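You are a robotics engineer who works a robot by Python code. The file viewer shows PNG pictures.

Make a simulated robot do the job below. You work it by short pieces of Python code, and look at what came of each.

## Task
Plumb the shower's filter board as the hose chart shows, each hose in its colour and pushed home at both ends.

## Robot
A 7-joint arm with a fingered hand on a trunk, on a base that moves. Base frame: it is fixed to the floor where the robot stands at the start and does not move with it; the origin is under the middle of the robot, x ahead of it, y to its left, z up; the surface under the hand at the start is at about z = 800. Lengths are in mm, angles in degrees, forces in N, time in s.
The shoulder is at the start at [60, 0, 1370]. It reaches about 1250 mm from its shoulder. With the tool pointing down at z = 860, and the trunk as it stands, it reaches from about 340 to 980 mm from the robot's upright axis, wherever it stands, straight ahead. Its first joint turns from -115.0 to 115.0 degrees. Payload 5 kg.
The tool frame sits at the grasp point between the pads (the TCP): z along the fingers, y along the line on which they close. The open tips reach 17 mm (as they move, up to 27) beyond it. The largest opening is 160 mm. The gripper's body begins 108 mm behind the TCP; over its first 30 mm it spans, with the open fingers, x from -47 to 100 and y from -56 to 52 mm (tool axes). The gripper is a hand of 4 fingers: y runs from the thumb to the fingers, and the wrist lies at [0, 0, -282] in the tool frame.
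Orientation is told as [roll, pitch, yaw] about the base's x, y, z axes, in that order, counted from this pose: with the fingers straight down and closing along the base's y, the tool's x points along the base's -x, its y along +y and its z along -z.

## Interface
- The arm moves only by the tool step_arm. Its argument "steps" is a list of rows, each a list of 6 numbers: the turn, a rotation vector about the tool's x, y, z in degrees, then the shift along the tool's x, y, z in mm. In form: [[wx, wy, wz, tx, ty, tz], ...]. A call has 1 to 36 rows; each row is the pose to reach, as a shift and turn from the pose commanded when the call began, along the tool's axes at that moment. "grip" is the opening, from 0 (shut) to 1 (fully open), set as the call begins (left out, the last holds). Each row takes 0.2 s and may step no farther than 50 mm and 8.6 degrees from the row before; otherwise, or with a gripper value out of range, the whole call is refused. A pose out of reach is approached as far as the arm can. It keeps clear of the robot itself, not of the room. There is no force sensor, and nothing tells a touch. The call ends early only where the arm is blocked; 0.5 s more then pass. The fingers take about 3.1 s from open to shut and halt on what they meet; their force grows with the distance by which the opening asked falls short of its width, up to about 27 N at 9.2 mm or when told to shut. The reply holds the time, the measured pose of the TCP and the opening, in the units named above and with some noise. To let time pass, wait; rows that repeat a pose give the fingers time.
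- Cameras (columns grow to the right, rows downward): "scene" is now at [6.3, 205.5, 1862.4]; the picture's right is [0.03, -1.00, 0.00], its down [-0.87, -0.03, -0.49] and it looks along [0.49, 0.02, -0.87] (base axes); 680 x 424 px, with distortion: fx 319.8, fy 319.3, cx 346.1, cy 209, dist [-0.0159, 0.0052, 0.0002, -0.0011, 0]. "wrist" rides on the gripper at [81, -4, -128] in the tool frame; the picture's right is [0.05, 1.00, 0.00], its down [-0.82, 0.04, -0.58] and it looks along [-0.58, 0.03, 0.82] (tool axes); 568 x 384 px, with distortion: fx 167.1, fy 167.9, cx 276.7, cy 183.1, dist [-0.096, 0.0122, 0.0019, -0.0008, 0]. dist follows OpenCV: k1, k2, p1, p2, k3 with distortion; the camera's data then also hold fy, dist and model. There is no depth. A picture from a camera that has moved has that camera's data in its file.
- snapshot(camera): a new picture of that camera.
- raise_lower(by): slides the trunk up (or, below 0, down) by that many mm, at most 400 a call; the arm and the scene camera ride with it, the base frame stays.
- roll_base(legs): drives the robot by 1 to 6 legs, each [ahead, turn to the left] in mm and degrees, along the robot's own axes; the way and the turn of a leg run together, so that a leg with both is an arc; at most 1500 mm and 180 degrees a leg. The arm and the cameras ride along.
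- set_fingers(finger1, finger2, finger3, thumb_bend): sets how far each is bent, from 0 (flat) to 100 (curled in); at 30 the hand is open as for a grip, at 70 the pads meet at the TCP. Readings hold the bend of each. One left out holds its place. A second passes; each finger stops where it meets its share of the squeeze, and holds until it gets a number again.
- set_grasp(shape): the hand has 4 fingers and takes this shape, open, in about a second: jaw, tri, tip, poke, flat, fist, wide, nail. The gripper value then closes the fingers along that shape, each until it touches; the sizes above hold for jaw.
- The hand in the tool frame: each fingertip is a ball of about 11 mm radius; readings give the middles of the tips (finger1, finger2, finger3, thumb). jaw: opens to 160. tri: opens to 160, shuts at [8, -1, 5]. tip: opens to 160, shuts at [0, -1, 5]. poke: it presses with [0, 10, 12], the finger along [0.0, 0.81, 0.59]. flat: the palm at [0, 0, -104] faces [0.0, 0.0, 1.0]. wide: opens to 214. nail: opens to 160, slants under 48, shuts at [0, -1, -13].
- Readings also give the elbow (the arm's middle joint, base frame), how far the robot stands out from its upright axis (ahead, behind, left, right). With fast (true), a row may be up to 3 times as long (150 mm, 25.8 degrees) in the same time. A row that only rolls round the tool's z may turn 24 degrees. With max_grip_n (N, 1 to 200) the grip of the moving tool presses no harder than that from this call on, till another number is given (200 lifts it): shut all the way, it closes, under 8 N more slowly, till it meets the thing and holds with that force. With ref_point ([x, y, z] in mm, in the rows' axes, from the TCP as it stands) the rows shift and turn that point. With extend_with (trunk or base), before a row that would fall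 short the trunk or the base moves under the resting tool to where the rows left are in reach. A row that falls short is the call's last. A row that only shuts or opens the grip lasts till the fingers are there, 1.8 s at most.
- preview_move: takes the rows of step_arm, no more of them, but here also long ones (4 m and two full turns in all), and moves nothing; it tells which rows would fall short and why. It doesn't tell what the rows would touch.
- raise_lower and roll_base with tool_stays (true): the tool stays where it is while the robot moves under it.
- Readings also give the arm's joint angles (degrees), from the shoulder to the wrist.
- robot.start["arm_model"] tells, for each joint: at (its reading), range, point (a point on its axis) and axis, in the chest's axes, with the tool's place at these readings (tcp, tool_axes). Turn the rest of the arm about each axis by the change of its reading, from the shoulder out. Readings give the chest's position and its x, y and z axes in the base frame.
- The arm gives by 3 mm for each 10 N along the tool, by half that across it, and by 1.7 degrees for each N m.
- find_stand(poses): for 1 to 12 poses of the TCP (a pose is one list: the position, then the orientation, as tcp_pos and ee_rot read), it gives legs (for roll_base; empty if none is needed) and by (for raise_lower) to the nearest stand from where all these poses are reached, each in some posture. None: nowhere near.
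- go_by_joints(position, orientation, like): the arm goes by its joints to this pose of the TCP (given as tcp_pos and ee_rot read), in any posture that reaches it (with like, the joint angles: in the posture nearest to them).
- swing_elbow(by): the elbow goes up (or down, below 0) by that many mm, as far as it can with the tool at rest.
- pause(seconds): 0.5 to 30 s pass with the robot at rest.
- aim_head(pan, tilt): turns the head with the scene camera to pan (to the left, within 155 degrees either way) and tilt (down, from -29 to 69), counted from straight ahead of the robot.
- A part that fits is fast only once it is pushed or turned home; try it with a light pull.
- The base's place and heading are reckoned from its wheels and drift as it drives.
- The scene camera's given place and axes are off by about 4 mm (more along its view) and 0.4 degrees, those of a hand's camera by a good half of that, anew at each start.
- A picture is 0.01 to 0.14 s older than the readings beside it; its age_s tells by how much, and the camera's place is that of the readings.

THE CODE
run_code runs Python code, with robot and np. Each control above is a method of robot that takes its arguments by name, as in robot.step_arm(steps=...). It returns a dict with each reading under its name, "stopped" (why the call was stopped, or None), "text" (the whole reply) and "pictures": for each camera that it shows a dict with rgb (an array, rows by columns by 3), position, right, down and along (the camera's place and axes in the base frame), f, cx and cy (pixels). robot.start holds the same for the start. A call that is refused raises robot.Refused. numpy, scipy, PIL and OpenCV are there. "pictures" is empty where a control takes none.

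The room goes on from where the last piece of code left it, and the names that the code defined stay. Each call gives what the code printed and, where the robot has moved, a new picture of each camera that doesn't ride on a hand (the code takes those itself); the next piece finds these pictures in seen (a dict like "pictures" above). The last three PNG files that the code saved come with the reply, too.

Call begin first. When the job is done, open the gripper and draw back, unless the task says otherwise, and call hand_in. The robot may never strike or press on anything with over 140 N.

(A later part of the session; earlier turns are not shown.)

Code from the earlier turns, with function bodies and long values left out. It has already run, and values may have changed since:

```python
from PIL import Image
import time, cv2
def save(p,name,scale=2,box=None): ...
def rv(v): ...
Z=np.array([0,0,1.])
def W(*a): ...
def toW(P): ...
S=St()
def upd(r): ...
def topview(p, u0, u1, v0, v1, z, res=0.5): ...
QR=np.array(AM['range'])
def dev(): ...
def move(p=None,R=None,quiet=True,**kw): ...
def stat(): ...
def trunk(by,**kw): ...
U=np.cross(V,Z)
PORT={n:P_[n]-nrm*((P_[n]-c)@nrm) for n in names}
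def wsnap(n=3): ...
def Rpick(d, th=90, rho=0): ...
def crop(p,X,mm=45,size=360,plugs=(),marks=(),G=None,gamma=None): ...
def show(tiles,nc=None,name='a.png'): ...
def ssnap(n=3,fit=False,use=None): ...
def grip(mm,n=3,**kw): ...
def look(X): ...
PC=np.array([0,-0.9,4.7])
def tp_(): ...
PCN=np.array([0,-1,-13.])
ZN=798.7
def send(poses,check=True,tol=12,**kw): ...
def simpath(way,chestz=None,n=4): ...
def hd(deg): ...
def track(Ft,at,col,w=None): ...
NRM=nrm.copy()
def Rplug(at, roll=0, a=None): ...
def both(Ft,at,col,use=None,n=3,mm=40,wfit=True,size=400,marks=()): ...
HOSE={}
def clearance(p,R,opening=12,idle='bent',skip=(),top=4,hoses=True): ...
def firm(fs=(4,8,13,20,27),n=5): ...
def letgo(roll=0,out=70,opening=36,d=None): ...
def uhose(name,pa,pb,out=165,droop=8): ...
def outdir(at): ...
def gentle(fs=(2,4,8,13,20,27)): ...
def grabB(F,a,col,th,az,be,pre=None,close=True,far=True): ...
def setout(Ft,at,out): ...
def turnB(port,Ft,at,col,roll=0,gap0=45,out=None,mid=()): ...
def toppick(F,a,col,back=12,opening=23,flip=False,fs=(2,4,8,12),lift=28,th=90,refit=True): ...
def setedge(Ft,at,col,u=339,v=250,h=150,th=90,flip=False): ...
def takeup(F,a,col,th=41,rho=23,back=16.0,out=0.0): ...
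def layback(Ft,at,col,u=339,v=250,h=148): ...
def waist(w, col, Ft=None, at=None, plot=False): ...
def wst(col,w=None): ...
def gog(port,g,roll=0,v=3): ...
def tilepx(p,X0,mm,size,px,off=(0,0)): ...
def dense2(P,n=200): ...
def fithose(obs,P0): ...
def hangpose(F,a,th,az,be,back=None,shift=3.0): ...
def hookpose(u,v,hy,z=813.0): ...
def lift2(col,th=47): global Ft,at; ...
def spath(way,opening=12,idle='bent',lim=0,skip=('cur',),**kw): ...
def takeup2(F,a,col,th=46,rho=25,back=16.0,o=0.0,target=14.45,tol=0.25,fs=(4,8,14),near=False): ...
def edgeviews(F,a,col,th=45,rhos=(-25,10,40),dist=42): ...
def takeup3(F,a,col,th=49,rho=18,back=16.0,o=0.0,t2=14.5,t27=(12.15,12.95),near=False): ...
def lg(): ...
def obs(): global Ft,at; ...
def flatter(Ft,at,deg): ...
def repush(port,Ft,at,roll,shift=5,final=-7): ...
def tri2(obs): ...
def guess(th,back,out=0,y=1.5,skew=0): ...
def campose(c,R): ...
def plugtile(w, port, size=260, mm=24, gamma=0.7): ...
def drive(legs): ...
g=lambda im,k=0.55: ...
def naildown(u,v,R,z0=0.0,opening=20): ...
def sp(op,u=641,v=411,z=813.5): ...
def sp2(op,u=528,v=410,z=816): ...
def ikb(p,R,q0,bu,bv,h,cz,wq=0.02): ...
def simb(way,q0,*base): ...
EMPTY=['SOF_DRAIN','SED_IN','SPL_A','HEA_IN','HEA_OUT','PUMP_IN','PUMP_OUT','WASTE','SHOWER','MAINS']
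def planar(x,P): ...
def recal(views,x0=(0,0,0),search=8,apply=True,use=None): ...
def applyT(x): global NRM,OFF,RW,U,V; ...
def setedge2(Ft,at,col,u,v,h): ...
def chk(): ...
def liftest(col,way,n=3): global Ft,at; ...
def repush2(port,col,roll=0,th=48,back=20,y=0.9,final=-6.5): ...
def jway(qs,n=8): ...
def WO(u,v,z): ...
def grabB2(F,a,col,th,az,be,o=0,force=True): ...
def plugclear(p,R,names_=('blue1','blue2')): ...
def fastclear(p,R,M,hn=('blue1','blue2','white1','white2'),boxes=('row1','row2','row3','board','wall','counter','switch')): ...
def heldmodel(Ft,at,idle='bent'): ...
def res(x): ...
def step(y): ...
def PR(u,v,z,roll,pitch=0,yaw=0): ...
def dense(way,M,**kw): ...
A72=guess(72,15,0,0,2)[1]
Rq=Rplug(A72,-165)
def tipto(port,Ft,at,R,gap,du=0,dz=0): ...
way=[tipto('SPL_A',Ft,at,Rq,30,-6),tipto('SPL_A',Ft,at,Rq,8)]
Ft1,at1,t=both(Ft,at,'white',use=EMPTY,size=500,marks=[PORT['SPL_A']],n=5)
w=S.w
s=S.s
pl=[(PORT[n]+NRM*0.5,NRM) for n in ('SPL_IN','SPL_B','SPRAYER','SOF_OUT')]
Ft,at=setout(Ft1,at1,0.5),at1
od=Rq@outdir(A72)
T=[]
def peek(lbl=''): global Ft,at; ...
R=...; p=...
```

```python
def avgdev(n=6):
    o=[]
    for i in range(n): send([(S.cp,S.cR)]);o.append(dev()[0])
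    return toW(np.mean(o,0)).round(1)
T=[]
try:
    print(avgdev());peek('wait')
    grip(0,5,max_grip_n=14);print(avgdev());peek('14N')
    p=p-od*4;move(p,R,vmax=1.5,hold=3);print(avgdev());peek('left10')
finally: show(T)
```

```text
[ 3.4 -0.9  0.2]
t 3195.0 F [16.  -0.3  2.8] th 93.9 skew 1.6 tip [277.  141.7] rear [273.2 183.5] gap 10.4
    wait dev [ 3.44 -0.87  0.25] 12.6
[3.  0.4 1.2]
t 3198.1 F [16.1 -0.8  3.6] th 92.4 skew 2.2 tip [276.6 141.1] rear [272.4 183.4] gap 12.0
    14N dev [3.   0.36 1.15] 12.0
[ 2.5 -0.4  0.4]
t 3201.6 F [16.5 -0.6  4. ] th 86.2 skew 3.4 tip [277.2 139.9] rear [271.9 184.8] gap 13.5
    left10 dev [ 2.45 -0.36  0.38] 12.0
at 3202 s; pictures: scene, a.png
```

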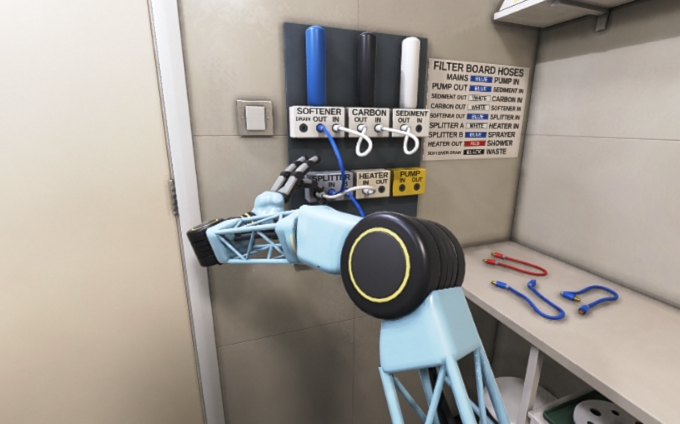

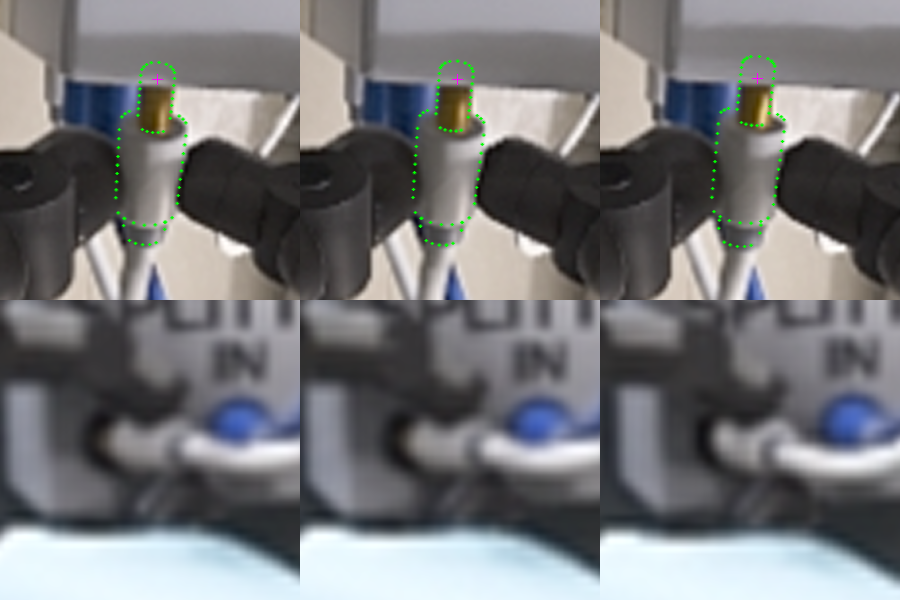

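```python
T=[]
try:
    p=p-od*4+NRM*0.3;move(p,R,vmax=1.5,hold=5);peek('left14')
    p=p-od*4+NRM*0.3;move(p,R,vmax=1.5,hold=5);peek('left18')
    print('PC rel port',toW(S.cp+S.cR@PC-PORT['SPL_A']),toW(S.cR@at))
finally: show(T)
```

```text
t 3203.7 F [15.1 -0.5  7.6] th 79.5 skew 3.1 tip [277.1 139.5] rear [272.1 185.6] gap 13.5
    left14 dev [ 3.41 -0.85 -1.09] 12.0
t 3205.8 F [14.8 -0.4  8.7] th 73.0 skew 2.1 tip [276.9 139.1] rear [272.8 186.6] gap 13.5
    left18 dev [ 3.02 -0.54  1.05] 12.0
PC rel port [ -6.02 -24.54  -1.86] [-0.02  1.    0.  ]
at 3206 s; pictures: scene, a.png
```

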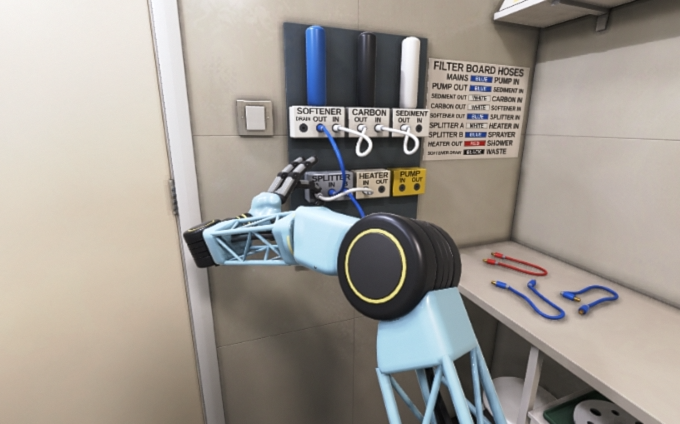

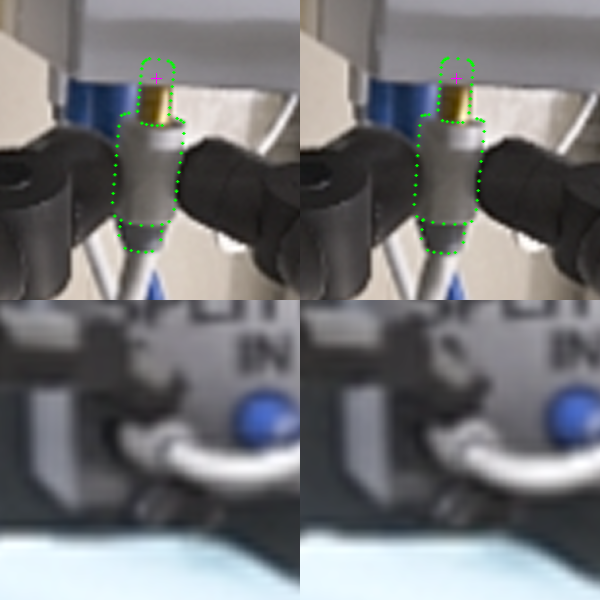

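```python
T=[]
try:
    p=p+od*3.8+Z*0.5;move(p,R,vmax=1.5,hold=3);firm((20,27),3);peek('centred')
    print('F rel port',toW(S.cp+S.cR@Ft-PORT['SPL_A']))
    for k in (4,3,2.5,2):
        p=p+NRM*k;move(p,R,vmax=2,hold=3);print('gap',round(-(S.cp+S.cR@Ft-PORT['SPL_A'])@NRM,1),'dev',toW(dev()[0]),toW(dev()[1]),S.open)
        if -dev()[0]@NRM>3.5: break
    peek('in')
finally: show(T)
```

```text
open [12.1, 11.7]
t 3208.9 F [14.4 -0.6  8.8] th 76.1 skew 0.5 tip [276.3 139.6] rear [273.5 186.3] gap 10.8
    centred dev [ 1.88  1.   -0.33] 11.7
F rel port [-2.85 -9.64 -0.68]
gap 5.6 dev [ 2.77 -1.31 -1.15] [ 0.01  0.18 -0.43] 11.7
gap 2.6 dev [ 1.5  -2.53  0.54] [ 0.04  0.09 -0.52] 11.7
gap 0.1 dev [ 2.08 -3.98  0.64] [-0.09  0.16 -0.53] 11.7
t 3212.8 F [12.6 -0.3 10.2] th 76.8 skew 0.8 tip [276.6 140.9] rear [273.6 186.8] gap 10.8
    in dev [ 2.08 -3.98  0.64] 11.7
at 3213 s; pictures: scene, a.png
```

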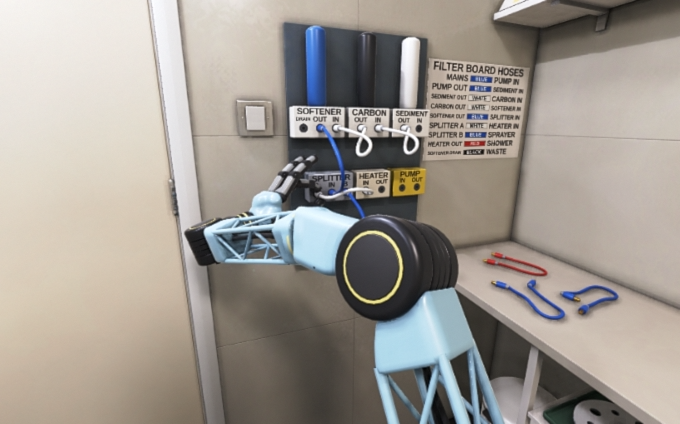

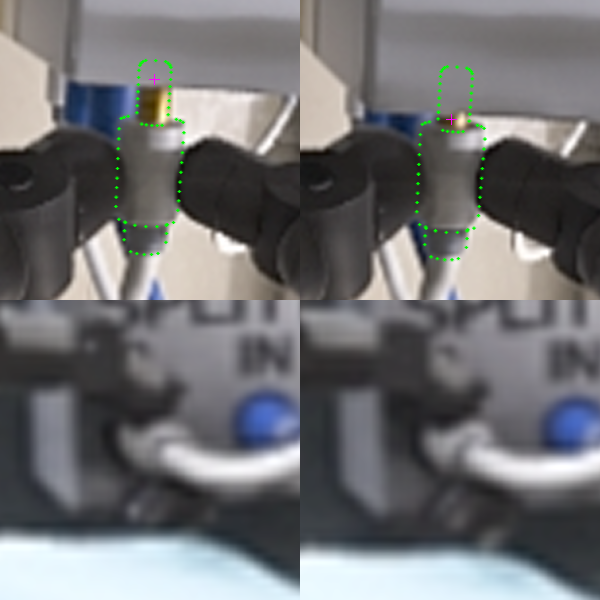

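```python
T=[]
try:
    for k in (2,2,1.5):
        p=p+NRM*k;move(p,R,vmax=2,hold=3);print('dev',toW(dev()[0]),toW(dev()[1]),S.open)
        if -dev()[0]@NRM>7: break
    peek('in')
    p=p-NRM*4.5;move(p,R,vmax=2,hold=3);peek('relaxed')
    p=p-NRM*4;move(p,R,vmax=2,hold=3);peek('pull')
    p=p+NRM*3;move(p,R,vmax=2,hold=3)
finally: show(T)
```

```text
dev [ 1.89 -2.44 -0.07] [-0.09  0.16 -0.53] 11.7
dev [ 3.13 -3.46 -0.48] [-0.09  0.16 -0.53] 11.7
dev [ 3.25 -4.71 -0.48] [-0.09  0.16 -0.53] 11.7
t 3215.5 F [13.6 -0.6  8.7] th 76.8 skew 0.6 tip [276.2 140.4] rear [273.4 186.9] gap 10.8
    in dev [ 3.25 -4.71 -0.48] 11.7
t 3217.2 F [14.  -0.3  8.5] th 77.8 skew 0.9 tip [276.6 140.1] rear [273.5 186.4] gap 10.8
    relaxed dev [ 3.27 -0.84 -0.67] 11.6
t 3218.9 F [14.5 -0.5  9.1] th 77.4 skew 0.2 tip [276.3 139.3] rear [273.8 185.8] gap 10.8
    pull dev [2.66 3.37 0.14] 11.6
at 3220 s; pictures: scene, a.png
```

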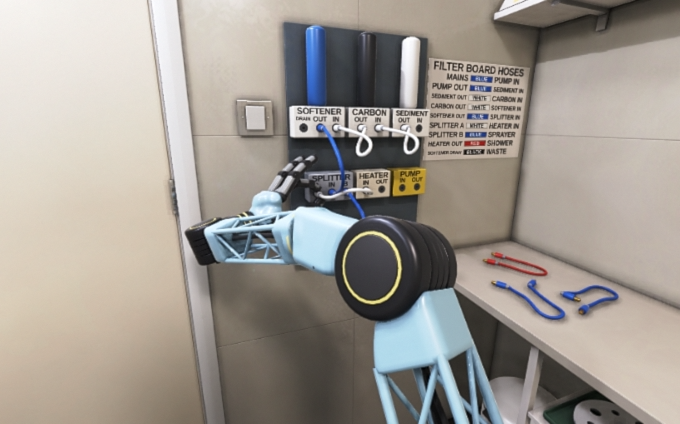

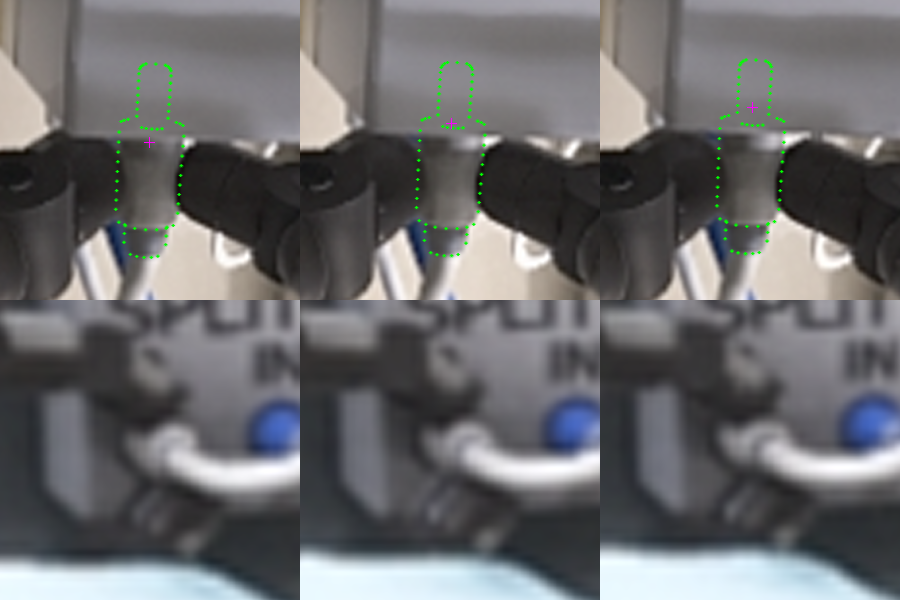

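```python
T=repush2('SPL_A','white',roll=-165,th=52,y=0.3)
w=wsnap(4)
letgo(-165,out=64);stat()
w2=wsnap(4)
show(T+[plugtile(w2,n,300) for n in ('SPL_A','SPL_IN','SPRAYER')]);save(w2,'b.png',2)
```

```text
('th/row2', 3) [('th/row2', 7), ('f2/row2', 8), ('th/blue1', 19)]
open [14.7, 14.4, 13.7, 13.8, 13.0]
waist 12.5 lag [1.8, 3.5, 4.7, 5.3] pull -3.9 13.5
t 3245.2 cmdW [ -42.22  696.41 1037.01] dev [ 0.4   0.35 -0.01] [-0.04  0.26 -0.11] q [  1.  19.  40.  99.  64. -91. -75.] elbW [ -13.  157. 1126.] chest 666.2 open 35.2
at 3245 s; pictures: scene, a.png, b.png
```

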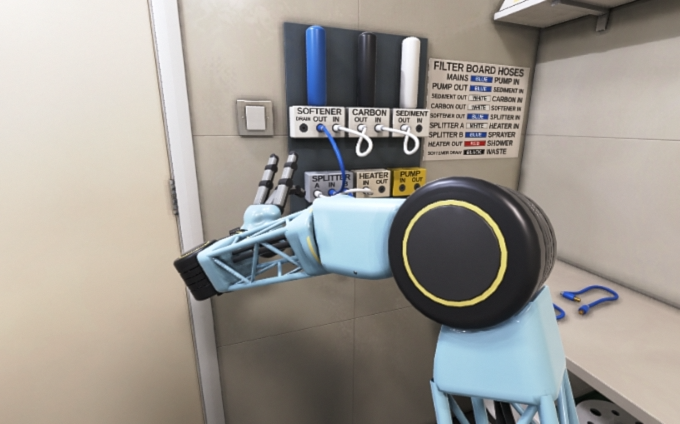

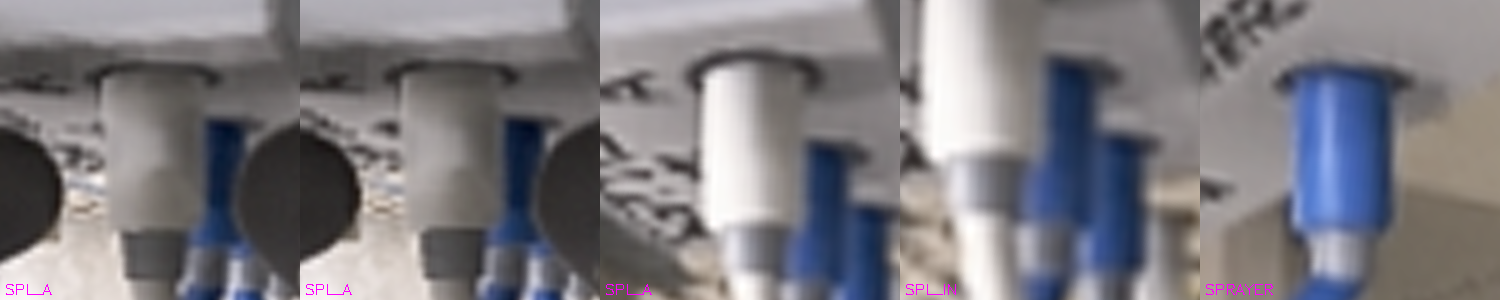

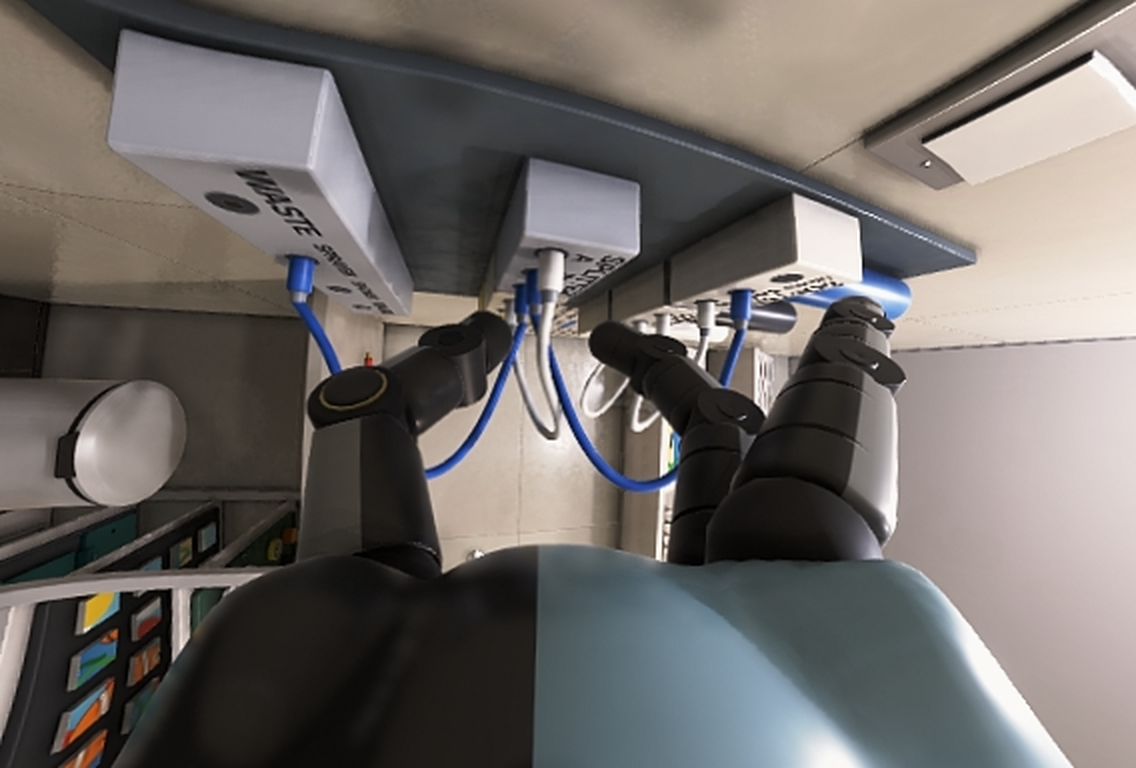

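```python
EMPTY[:]=[n for n in EMPTY if n!='SPL_A'];HOSE.pop('cur',None)
uhose('white3','SPL_A','HEA_IN',out=135,droop=0)
Fg,ag=guess(46,17)
spath([(WO(-60,600,1045),Rplug(ag,-160)),(WO(-10,530,1045),Rplug(ag,-135))],40,'flat',vmax=22,wmax=6,hold=1);stat()
spath([(WO(40,510,1045),Rplug(ag,-105))],40,'flat',vmax=22,wmax=6,hold=1);stat()
print(QR.T)
way=jway([[10,0,10,130,5,-40,-60],[10,0,10,128,0,0,-40],[10,0,10,120,0,50,-10]])
for p,R in way[::2]: print((toW(p)+[0,0,330]).round(),toW(R[:,2]).round(2))
```

```text
t 3248.1 cmdW [  -7.36  537.59 1045.  ] dev [1.08 1.37 1.5 ] [-0.28  0.18 -0.19] q [  9.  -2.  35. 132.  46. -86. -73.] elbW [ -37.  -17. 1165.] chest 666.2 open 35.2
t 3249.9 cmdW [  42.64  517.59 1045.  ] dev [1.26 1.09 0.3 ] [ 0.27  0.01 -0.1 ] q [ 19.  -2.  25. 140.  10. -94. -77.] elbW [ -24.  -13. 1165.] chest 666.2 open 35.2
[[-112.  -18. -147.    2. -164. -115. -172.]
 [ 112.  155.  147.  147.  164.  115.  172.]]
[  53.  552. 1357.] [0.19 0.78 0.6 ]
[  70.  608. 1312.] [0.2  0.9  0.38]
[  87.  645. 1259.] [0.19 0.97 0.13]
[  90.  656. 1198.] [ 0.17  0.98 -0.13]
[  80.  642. 1131.] [ 0.13  0.91 -0.39]
[  73.  608. 1072.] [ 0.11  0.78 -0.62]
[  68.  571. 1042.] [ 0.08  0.61 -0.79]
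[  61.  523. 1026.] [ 0.06  0.4  -0.91]
[  54.  467. 1025.] [ 0.02  0.17 -0.98]
at 3250 s; pictures: scene
```

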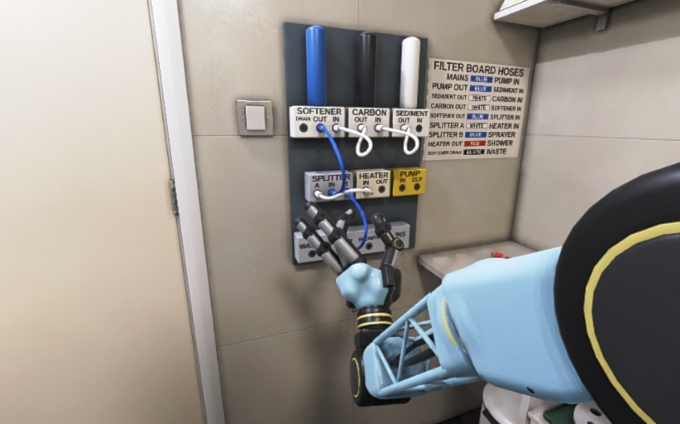

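```python
print([clearance(S.cp+Z*k,S.cR,36,'flat',top=1) for k in (0,100,200,330)])
trunk(330);stat()
drive([[0,-45]]);stat()
way=jway([[10,0,10,130,5,-40,-60],[10,0,10,128,0,0,-40],[10,0,10,120,0,50,-10]])
for p,R in way[::2]: print(toW(p).round(),toW(R[:,2]).round(2),clearance(p,R,36,'flat',top=1))
look(W(500,0,800))
```

```text
[[('f2/blue1', 88)], [('f2/blue1', 72)], [('cam/blue1', 101)], [('cam/blue1', 121)]]
t 3254.7 cmdW [  42.64  517.59 1375.  ] dev [ 1.08  1.88 -0.7 ] [ 0.12  0.21 -0.3 ] q [ 20.  -2.  26. 140.  11. -93. -77.] elbW [ -27.  -13. 1493.] chest 994.4 open 35.2
base [-23.8 -98.6] 38.2 []
t 3257.2 cmdW [ 462.33  284.9  1374.7 ] dev [0. 0. 0.] [0. 0. 0.] q [ 20.  -2.  26. 140.  11. -93. -77.] elbW [  36.  -41. 1496.] chest 994.5 open 35.2
[ 494.  302. 1358.] [0.69 0.4  0.6 ] [('th/shelf', 161)]
[ 546.  329. 1312.] [0.78 0.49 0.38] [('f3/shelf', 174)]
[ 585.  343. 1258.] [0.83 0.54 0.13] [('f3/shelf', 168)]
[ 595.  349. 1196.] [ 0.82  0.56 -0.13] [('th/bar', 151)]
[ 578.  345. 1130.] [ 0.75  0.54 -0.39] [('th/bar', 157)]
[ 549.  327. 1071.] [ 0.63  0.47 -0.62] [('th/bar', 181)]
[ 519.  305. 1041.] [ 0.49  0.37 -0.79] [('th/counter', 208)]
[ 480.  276. 1024.] [ 0.33  0.24 -0.91] [('th/counter', 196)]
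[ 435.  242. 1023.] [ 0.14  0.1  -0.98] [('f3/bar', 200)]
at 3259 s; pictures: scene
```

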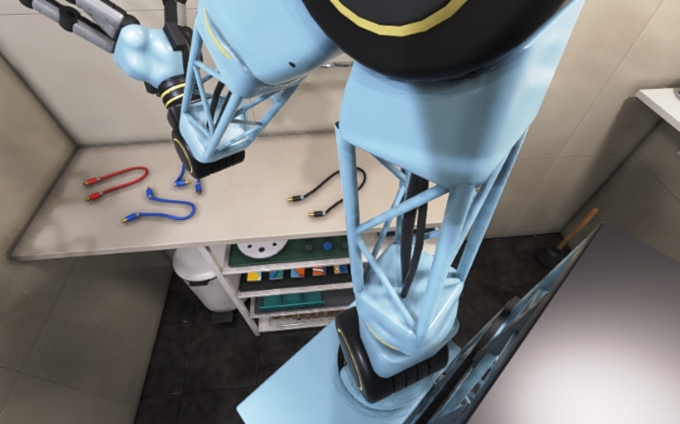

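```python
spath(way,36,'flat',vmax=45,wmax=8,hold=2);stat()
s=ssnap(3);save(s,'a.png',2)
Image.fromarray(topview(s,340,800,-250,350,804,0.6)).save('b.png')
```

```text
t 3265.0 cmdW [ 434.81  242.34 1023.43] dev [ 2.7  -0.53  0.57] [0.13 0.08 0.15] q [ 20.   0.  20. 120.   0.  50. -10.] elbW [  61.  -39. 1491.] chest 994.5 open 35.2
at 3265 s; pictures: scene, a.png, b.png
```

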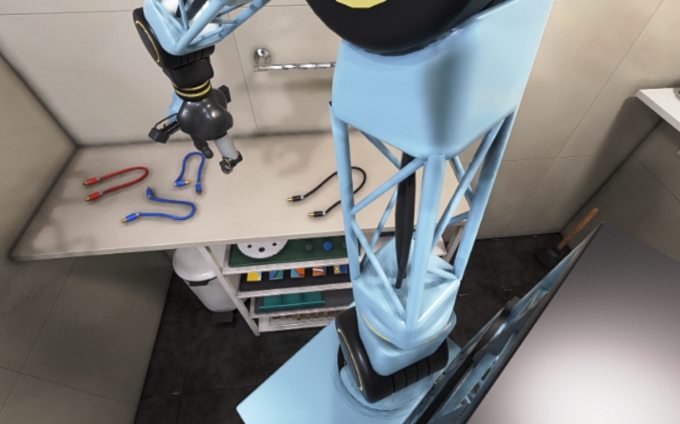

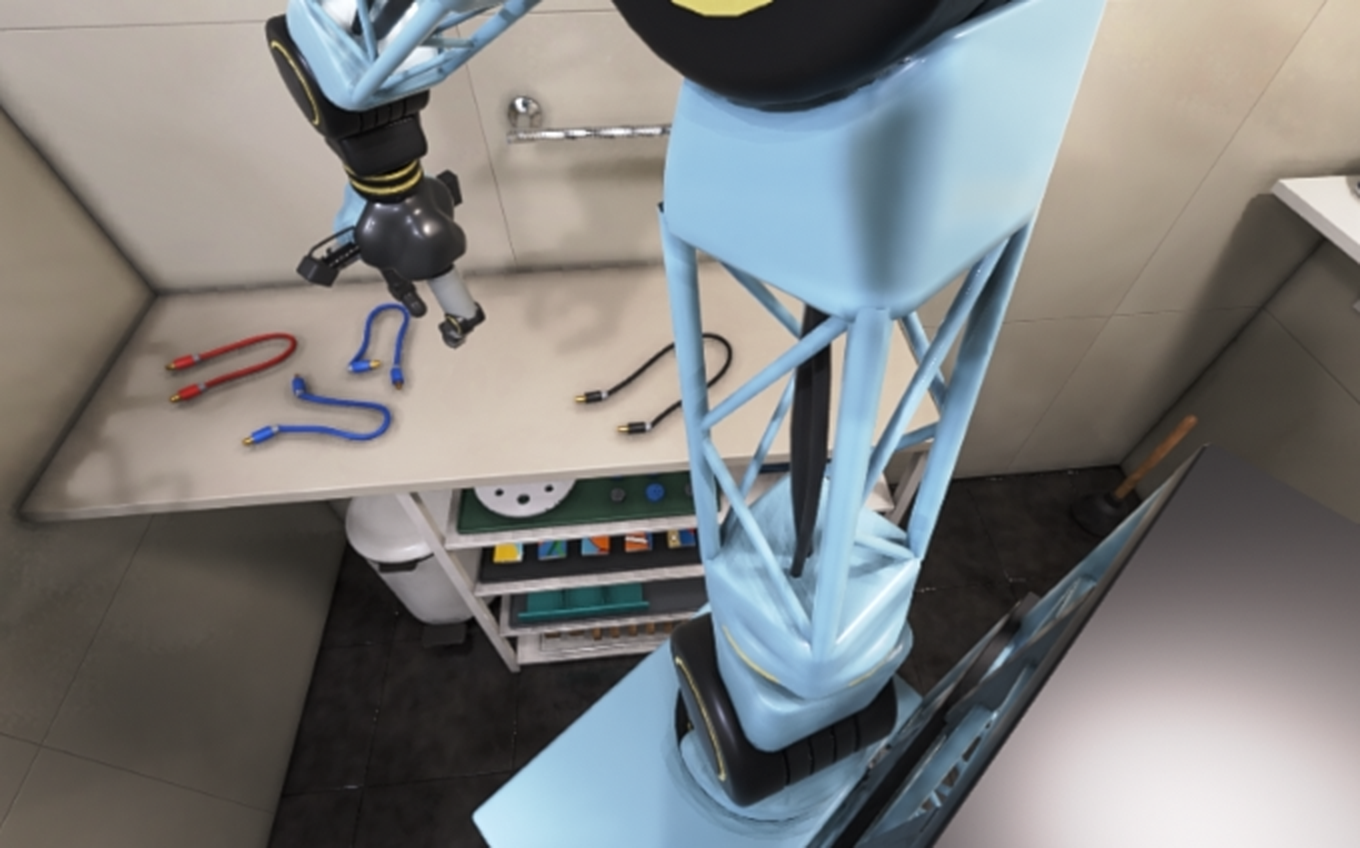

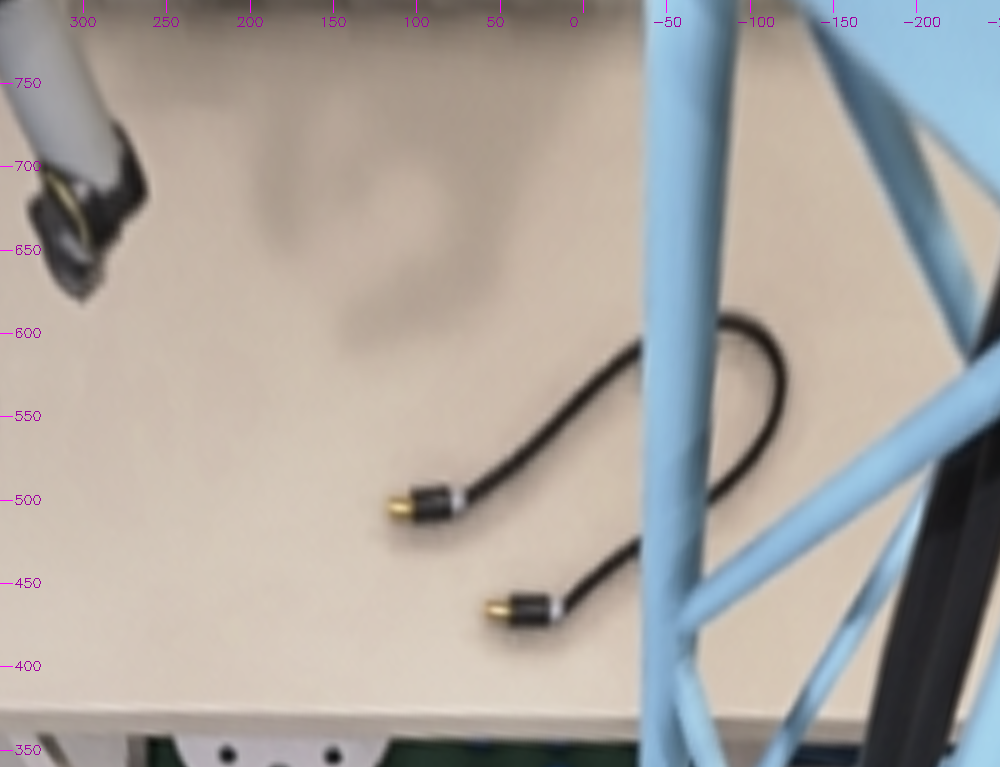

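```python
Fg,ag=guess(48,16)
def HP(u,v,z,h,roll,a=None,pitch=0):
    a=ag if a is None else a
    R=Rplug(a,roll,hd(h));ax=np.cross(hd(h),Z)
    return W(u,v,z),rv(ax*pitch)@R
for base in [(-24,-99,38,994),(-24,-99,25,900)]:
  for q0 in ([0,10,0,110,0,80,-100],[0,10,0,110,0,80,100]):
    print(base,q0)
    simb([HP(345,100,805,185,108),HP(420,130,880,140,135),HP(480,170,930,110,160),HP(520,200,1010,95,172),HP(400,300,1200,90,175)],q0,*base)
print('board')
simb([HP(-20,600,1220,90,175),HP(-20,745,1220,90,175)],[0,10,30,100,-100,76,110],-21,-100,83,850)
```

```text
(-24, -99, 38, 994) [0, 10, 0, 110, 0, 80, -100]
[345. 100. 805.] [  24.   31.   -1.  124.   20.   69. -105.] 0.0 elb [ 306.    6. 1402.] wr [ 538.   52. 1004.]
[420. 130. 880.] [  42.   23.   -1.  135.   62.   68. -123.] 0.0 elb [ 255.  -80. 1438.] wr [ 469. -105. 1028.]
[480. 170. 930.] [  41.   21.    1.  147.  108.   71. -154.] 15.3 elb [ 242.  -74. 1445.] wr [ 380.  -79. 1003.]
[ 520.  200. 1010.] [  39.   13.    9.  147.  133.   67. -161.] 35.3 elb [ 181.  -57. 1470.] wr [ 373.  -14. 1051.]
[ 400.  300. 1200.] [  12.  -18.   11.  147.  164.   36. -161.] 38.1 elb [ -83. -104. 1482.] wr [ 234.  113. 1224.]
(-24, -99, 38, 994) [0, 10, 0, 110, 0, 80, 100]
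[345. 100. 805.] [  32.   31.    8.  124.   17.   67. -100.] 0.0 elb [ 314.  -28. 1401.] wr [ 538.   52. 1004.]
[420. 130. 880.] [  51.   23.    8.  135.   60.   64. -121.] 0.0 elb [ 253. -108. 1437.] wr [ 469. -105. 1028.]
[480. 170. 930.] [  50.   21.   10.  147.  108.   67. -155.] 15.3 elb [ 240. -101. 1444.] wr [ 380.  -79. 1003.]
[ 520.  200. 1010.] [  47.   14.   18.  147.  134.   66. -163.] 35.3 elb [ 183.  -73. 1469.] wr [ 373.  -14. 1051.]
[ 400.  300. 1200.] [  12.  -18.   11.  147.  164.   36. -161.] 38.1 elb [ -83. -104. 1482.] wr [ 234.  113. 1224.]
(-24, -99, 25, 900) [0, 10, 0, 110, 0, 80, -100]
[345. 100. 805.] [  11.   21.   -1.  123.   20.   78. -100.] 0.0 elb [ 241.  -20. 1351.] wr [ 538.   52. 1004.]
[420. 130. 880.] [  28.   11.   -2.  134.   59.   73. -111.] 0.0 elb [ 171.  -81. 1381.] wr [ 469. -105. 1028.]
[480. 170. 930.] [  25.    5.   -1.  147.  105.   65. -138.] 9.4 elb [ 118.  -74. 1393.] wr [ 372.  -76. 1006.]
[ 520.  200. 1010.] [  16.   -3.    3.  147.  134.   56. -149.] 16.5 elb [  50.  -68. 1401.] wr [ 347.   -8. 1051.]
[ 400.  300. 1200.] [  -8.  -18.    6.  141.  164.   36. -162.] 68.9 elb [ -67. -132. 1388.] wr [ 257.  116. 1170.]
(-24, -99, 25, 900) [0, 10, 0, 110, 0, 80, 100]
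[345. 100. 805.] [ -45.   81. -100.  131.   42.  115.  172.] 117.5 elb [236. 376. 982.] wr [ 492.   -9. 1003.]
[420. 130. 880.] [-14.  52. -70. 147.  68. 115. 172.] 207.4 elb [ 368.  146. 1198.] wr [ 363. -203.  895.]
[480. 170. 930.] [ 99.  60.  98. 147. 161.   8. 148.] 9.4 elb [ 190. -477. 1151.] wr [ 372.  -76. 1006.]
[ 520.  200. 1010.] [ 98.  38. 102. 147. 164.  33. 160.] 16.5 elb [ 156. -348. 1300.] wr [ 347.   -8. 1051.]
[ 400.  300. 1200.] [112.  34. 133. 141. 164.  26. 172.] 95.5 elb [  75. -324. 1332.] wr [ 291.   55. 1178.]
board
[ -20.  600. 1220.] [ -3.   1.  30. 108. -92.  74. 112.] 0.0 elb [ -32.    7. 1349.] wr [-229.  411. 1238.]
[ -20.  745. 1220.] [ -3.  18.  30.  89. -99.  75. 108.] 0.0 elb [ -23.  149. 1314.] wr [-229.  556. 1238.]
at 3265 s; pictures: none, as the robot has not moved
```

```python
drive([[0,-18]]);stat()
upd(robot.set_grasp(shape='nail'));grip(40,2,max_grip_n=200)
Rn=Rpick(hd(40))
simpath([(W(540,-60,960),Rn),(W(590,-112,830),Rn)])
spath([(W(560,-90,900),Rn)],40,'flat',vmax=35,wmax=7,hold=4);stat()
w1=wsnap(3)
spath([(W(585,-112,860),Rn)],40,'flat',vmax=15,hold=4);w2=wsnap(3)
show([topview(w,500,660,-190,-30,804,0.3) for w in (w1,w2)]);print(PCN,ZN)
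```

```text
base [-24.6 -98.2] 19.8 []
t 3266.5 cmdW [ 521.94   79.61 1022.7 ] dev [0. 0. 0.] [0. 0. 0.] q [ 20.   0.  20. 120.   0.  50. -10.] elbW [  74.  -68. 1493.] chest 994.5 open 35.2
[540. -60. 960.] [ 32.   8.  18. 119.  -3.  53.  55.] 0.0 elb [ 146.  -95. 1482.] wr [ 540.  -60. 1242.]
[ 590. -112.  830.] [ 36.  23.  17. 118. -10.  40.  56.] 0.0 elb [ 261. -139. 1436.] wr [ 590. -112. 1112.]
t 3274.5 cmdW [560. -90. 900.] dev [-1.07 -0.62  0.4 ] [-0.15 -0.13  0.05] q [ 24.  14.   5. 120.  -2.  46.  51.] elbW [ 193.  -94. 1468.] chest 994.5 open 39.5
[  0.  -1. -13.] 798.7
at 3277 s; pictures: scene, a.png
```

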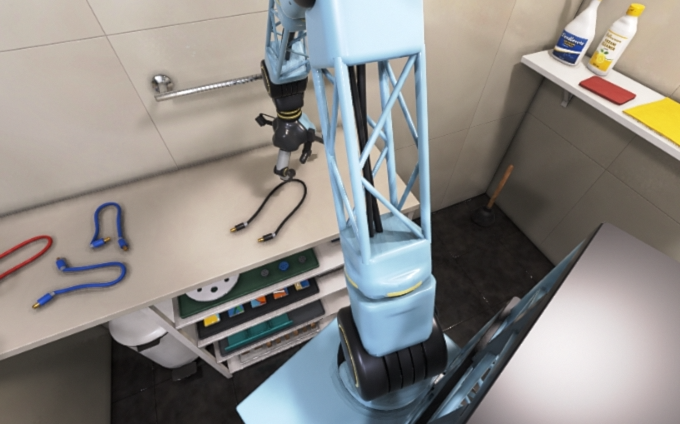

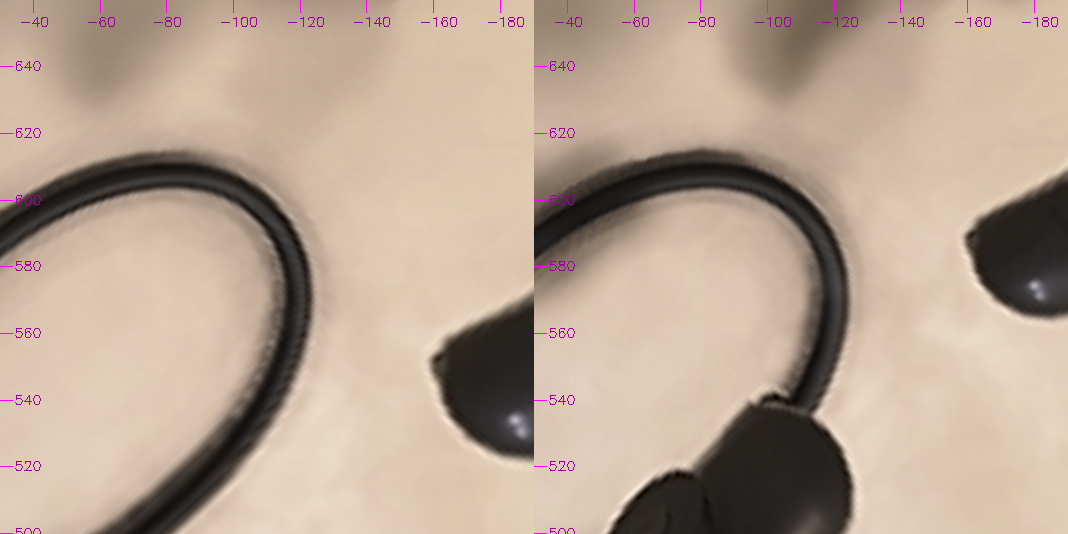

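```python
Rn=Rpick(hd(42));c=toW(W(596,-108,0)+Rn[:,1]*1.0)
naildown(c[0],c[1],Rn,ZN,opening=20)
grip(0,8,max_grip_n=5);print(tp_());grip(0,4,max_grip_n=14);print(tp_())
move(S.cp+Z*25,None,vmax=6);print(tp_())
w=wsnap(2);s=ssnap(2);show([crop(w,S.cp,80,450,gamma=0.7),crop(s,W(540,-30,820),170,450)])
```

```text
8 1.4 ; 3 0.2 ; 0.5 2.1 ; 
[29.3, 110.0, -2.8] [-1.0, 9.9, -10.7] [-29.8, 110.4, -3.1] [0.5, -14.2, -12.0] open 0.0 bend [14.0, 74.0, 15.0, 61.0]
[30.2, 108.0, -1.3] [-1.0, 9.9, -10.7] [-29.6, 108.0, -2.1] [0.5, -14.2, -12.0] open 0.0 bend [16.0, 74.0, 15.0, 61.0]
[29.8, 95.1, 4.3] [-1.0, 9.9, -10.7] [-29.9, 95.0, 4.7] [0.5, -14.2, -12.0] open 0.0 bend [27.0, 74.0, 27.0, 61.0]
at 3291 s; pictures: scene, a.png
```

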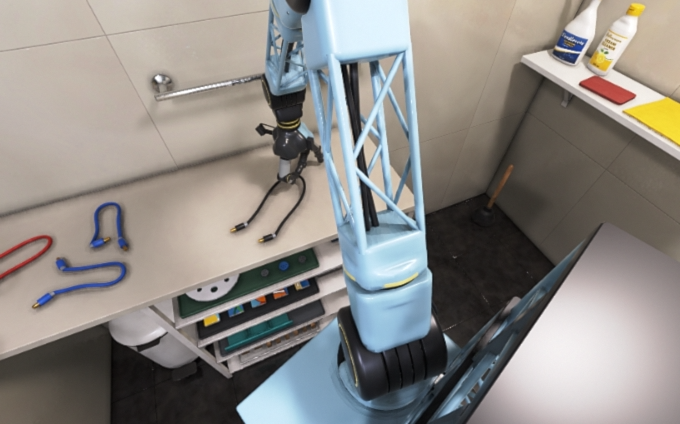

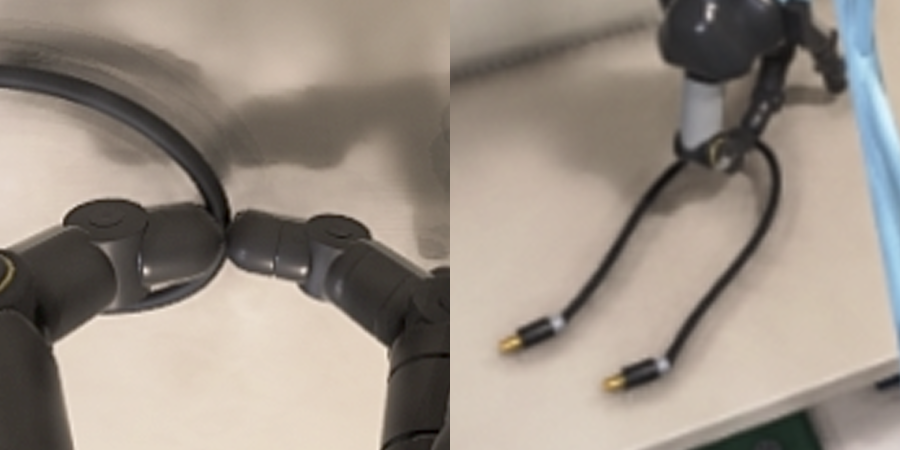

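```python
d=hd(127);p0=W(596,-108,ZN);L=205
way=[(p0+d*L*(1-np.cos(np.radians(t)))*0.85+Z*L*np.sin(np.radians(t)),Rn) for t in (20,35,50,65)]+[(p0+d*120+Z*225,Rn),(p0+d*130+Z*270,Rn)]
simpath(way[-1:])
spath(way,20,'bent',vmax=10,hold=5);print(tp_());stat()
look(S.cp-Z*120)
w=wsnap(2);s=ssnap(3);show([cv2.resize(w['rgb'],(852,576)),crop(s,S.cp-Z*130,170,576)])
```

```text
[ 518.   -4. 1069.] [ 16.   1.   6. 112.  -0.  67.  57.] 0.0 elb [  83.  -74. 1493.] wr [ 518.   -4. 1350.]
[29.8, 95.1, 4.3] [0.4, 10.3, -10.0] [-29.9, 95.0, 4.7] [0.5, -14.2, -12.0] open 0.0 bend [27.0, 74.0, 27.0, 61.0]
t 3299.3 cmdW [ 517.76   -4.18 1068.7 ] dev [-0.25  0.62  0.4 ] [-0.14  0.01 -0.25] q [ 18.   1.   9. 112.  -0.  67.  58.] elbW [  79.  -73. 1491.] chest 994.0 open 0.0
at 3301 s; pictures: scene, a.png
```

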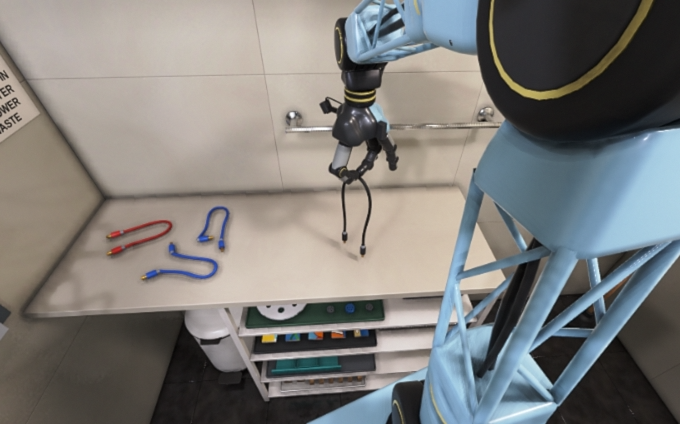

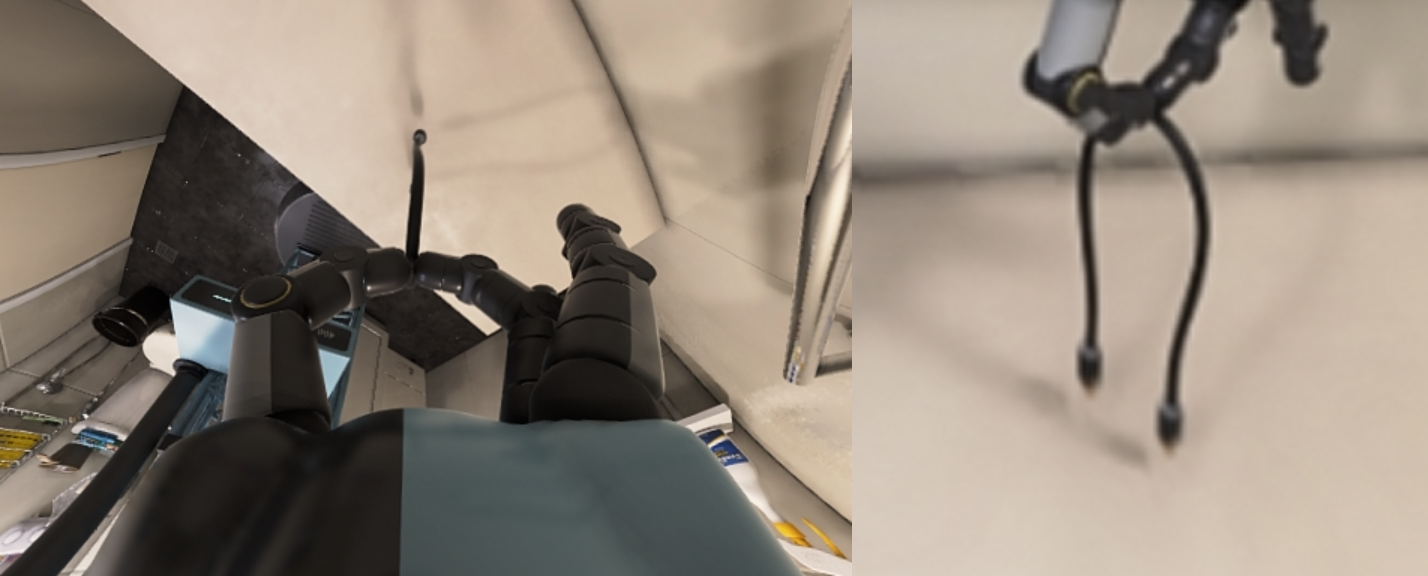

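```python
s0=ssnap(1);print(toW(s0['position']).round())
Rn2=Rpick(hd(80));P0=W(510,40,1090)
spath([(P0,Rn2)],20,'bent',vmax=8,wmax=4,hold=12);stat();T=[crop(ssnap(3),S.cp-Z*130,170,500)]
spath([(P0,rv(hd(170)*30)@Rn2)],20,'bent',vmax=8,wmax=3,hold=12);stat();s=ssnap(3);T.append(crop(s,S.cp-Z*130,170,500))
spath([(P0,rv(hd(170)*-25)@Rn2)],20,'bent',vmax=8,wmax=3,hold=12);stat();s=ssnap(3);T.append(crop(s,S.cp-Z*130,170,500))
show(T)
```

```text
[ -65.   69. 1512.]
t 3308.6 cmdW [ 510.   40. 1090.] dev [-1.33 -0.12  0.1 ] [-0.05 -0.3  -0.15] q [ 15.   0.  11. 110.  -0.  69.  25.] elbW [  73.  -71. 1492.] chest 994.0 open 0.0
t 3313.9 cmdW [ 510.   40. 1090.] dev [-0.51 -0.04  1.3 ] [-0.18  0.12  0.1 ] q [  5.  10.  16. 104. -26.  87.  45.] elbW [ 153.  -41. 1479.] chest 994.0 open 0.0
t 3321.0 cmdW [ 510.   40. 1090.] dev [-0.14  0.41  1.4 ] [-0.08  0.11  0.09] q [ 20.  -3.   2. 117.  28.  64.  -1.] elbW [  50.  -81. 1495.] chest 994.0 open 0.0
at 3321 s; pictures: scene, a.png
```

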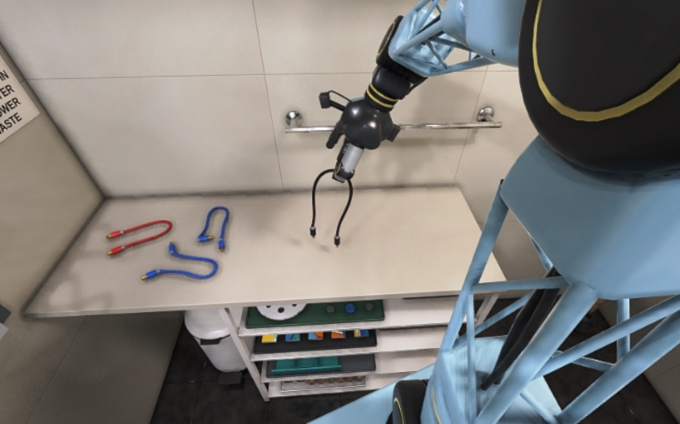

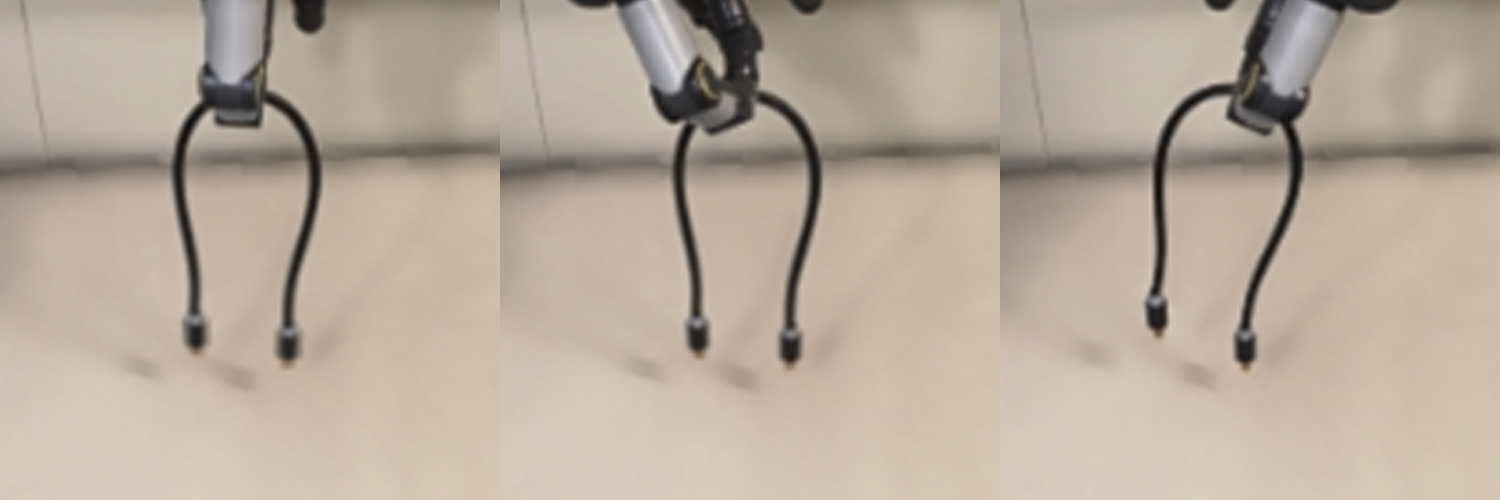

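```python
spath([(P0,rv(hd(170)*8)@Rn2)],20,'bent',vmax=8,wmax=3,hold=8)
Rn3=S.cR.copy();T=[crop(ssnap(3),S.cp-Z*150,150,380)]
for dv,z in ((0,1055),(-12,1040),(-25,1025)):
    spath([(W(510,40+dv,z),Rn3)],20,'bent',vmax=4,hold=5);s=ssnap(3);T.append(crop(s,W(510,40,900),150,380))
show(T);save(wsnap(2),'b.png',1.5)
```

```text
at 3335 s; pictures: scene, a.png, b.png
```

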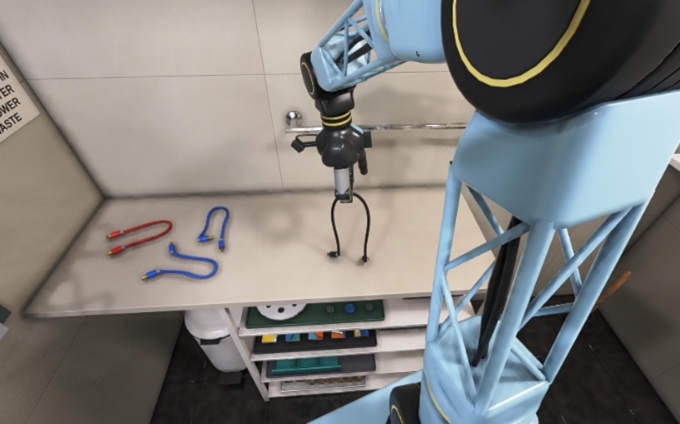

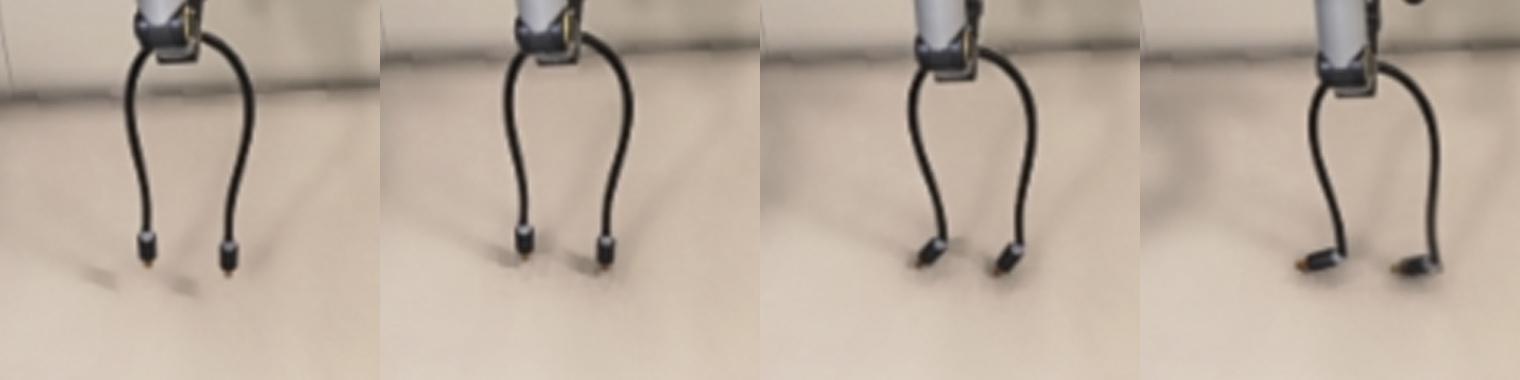

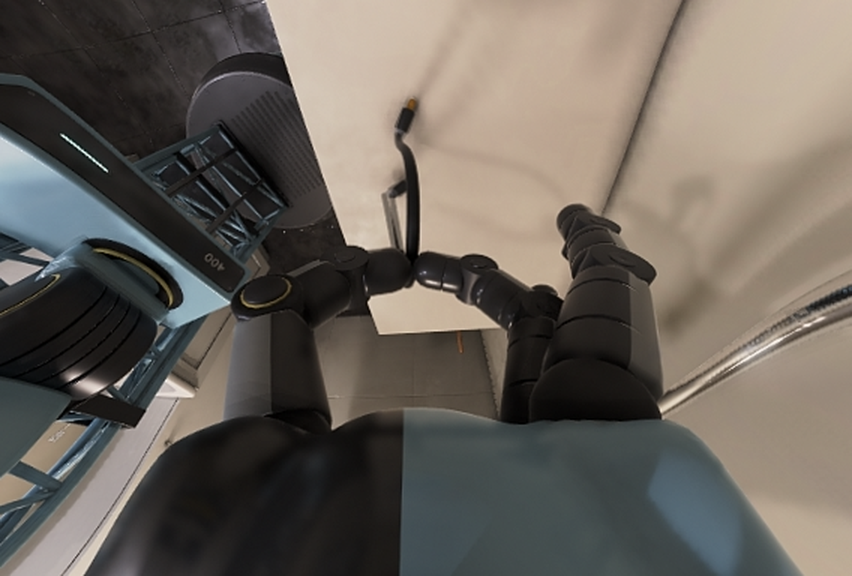

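```python
T=[]
spath([(W(510,15,1085),Rn3)],20,'bent',vmax=20,hold=0)
for k in range(4):
    s=ssnap(1);T.append(crop(s,W(510,20,920),150,380));print(S.r['clock'])
    upd(robot.pause(seconds=0.5 if k<2 else 2))
show(T);save(wsnap(2),'b.png',1.5)
```

```text
3338.6
3339.3
3340.0
3342.1
at 3345 s; pictures: scene, a.png, b.png
```

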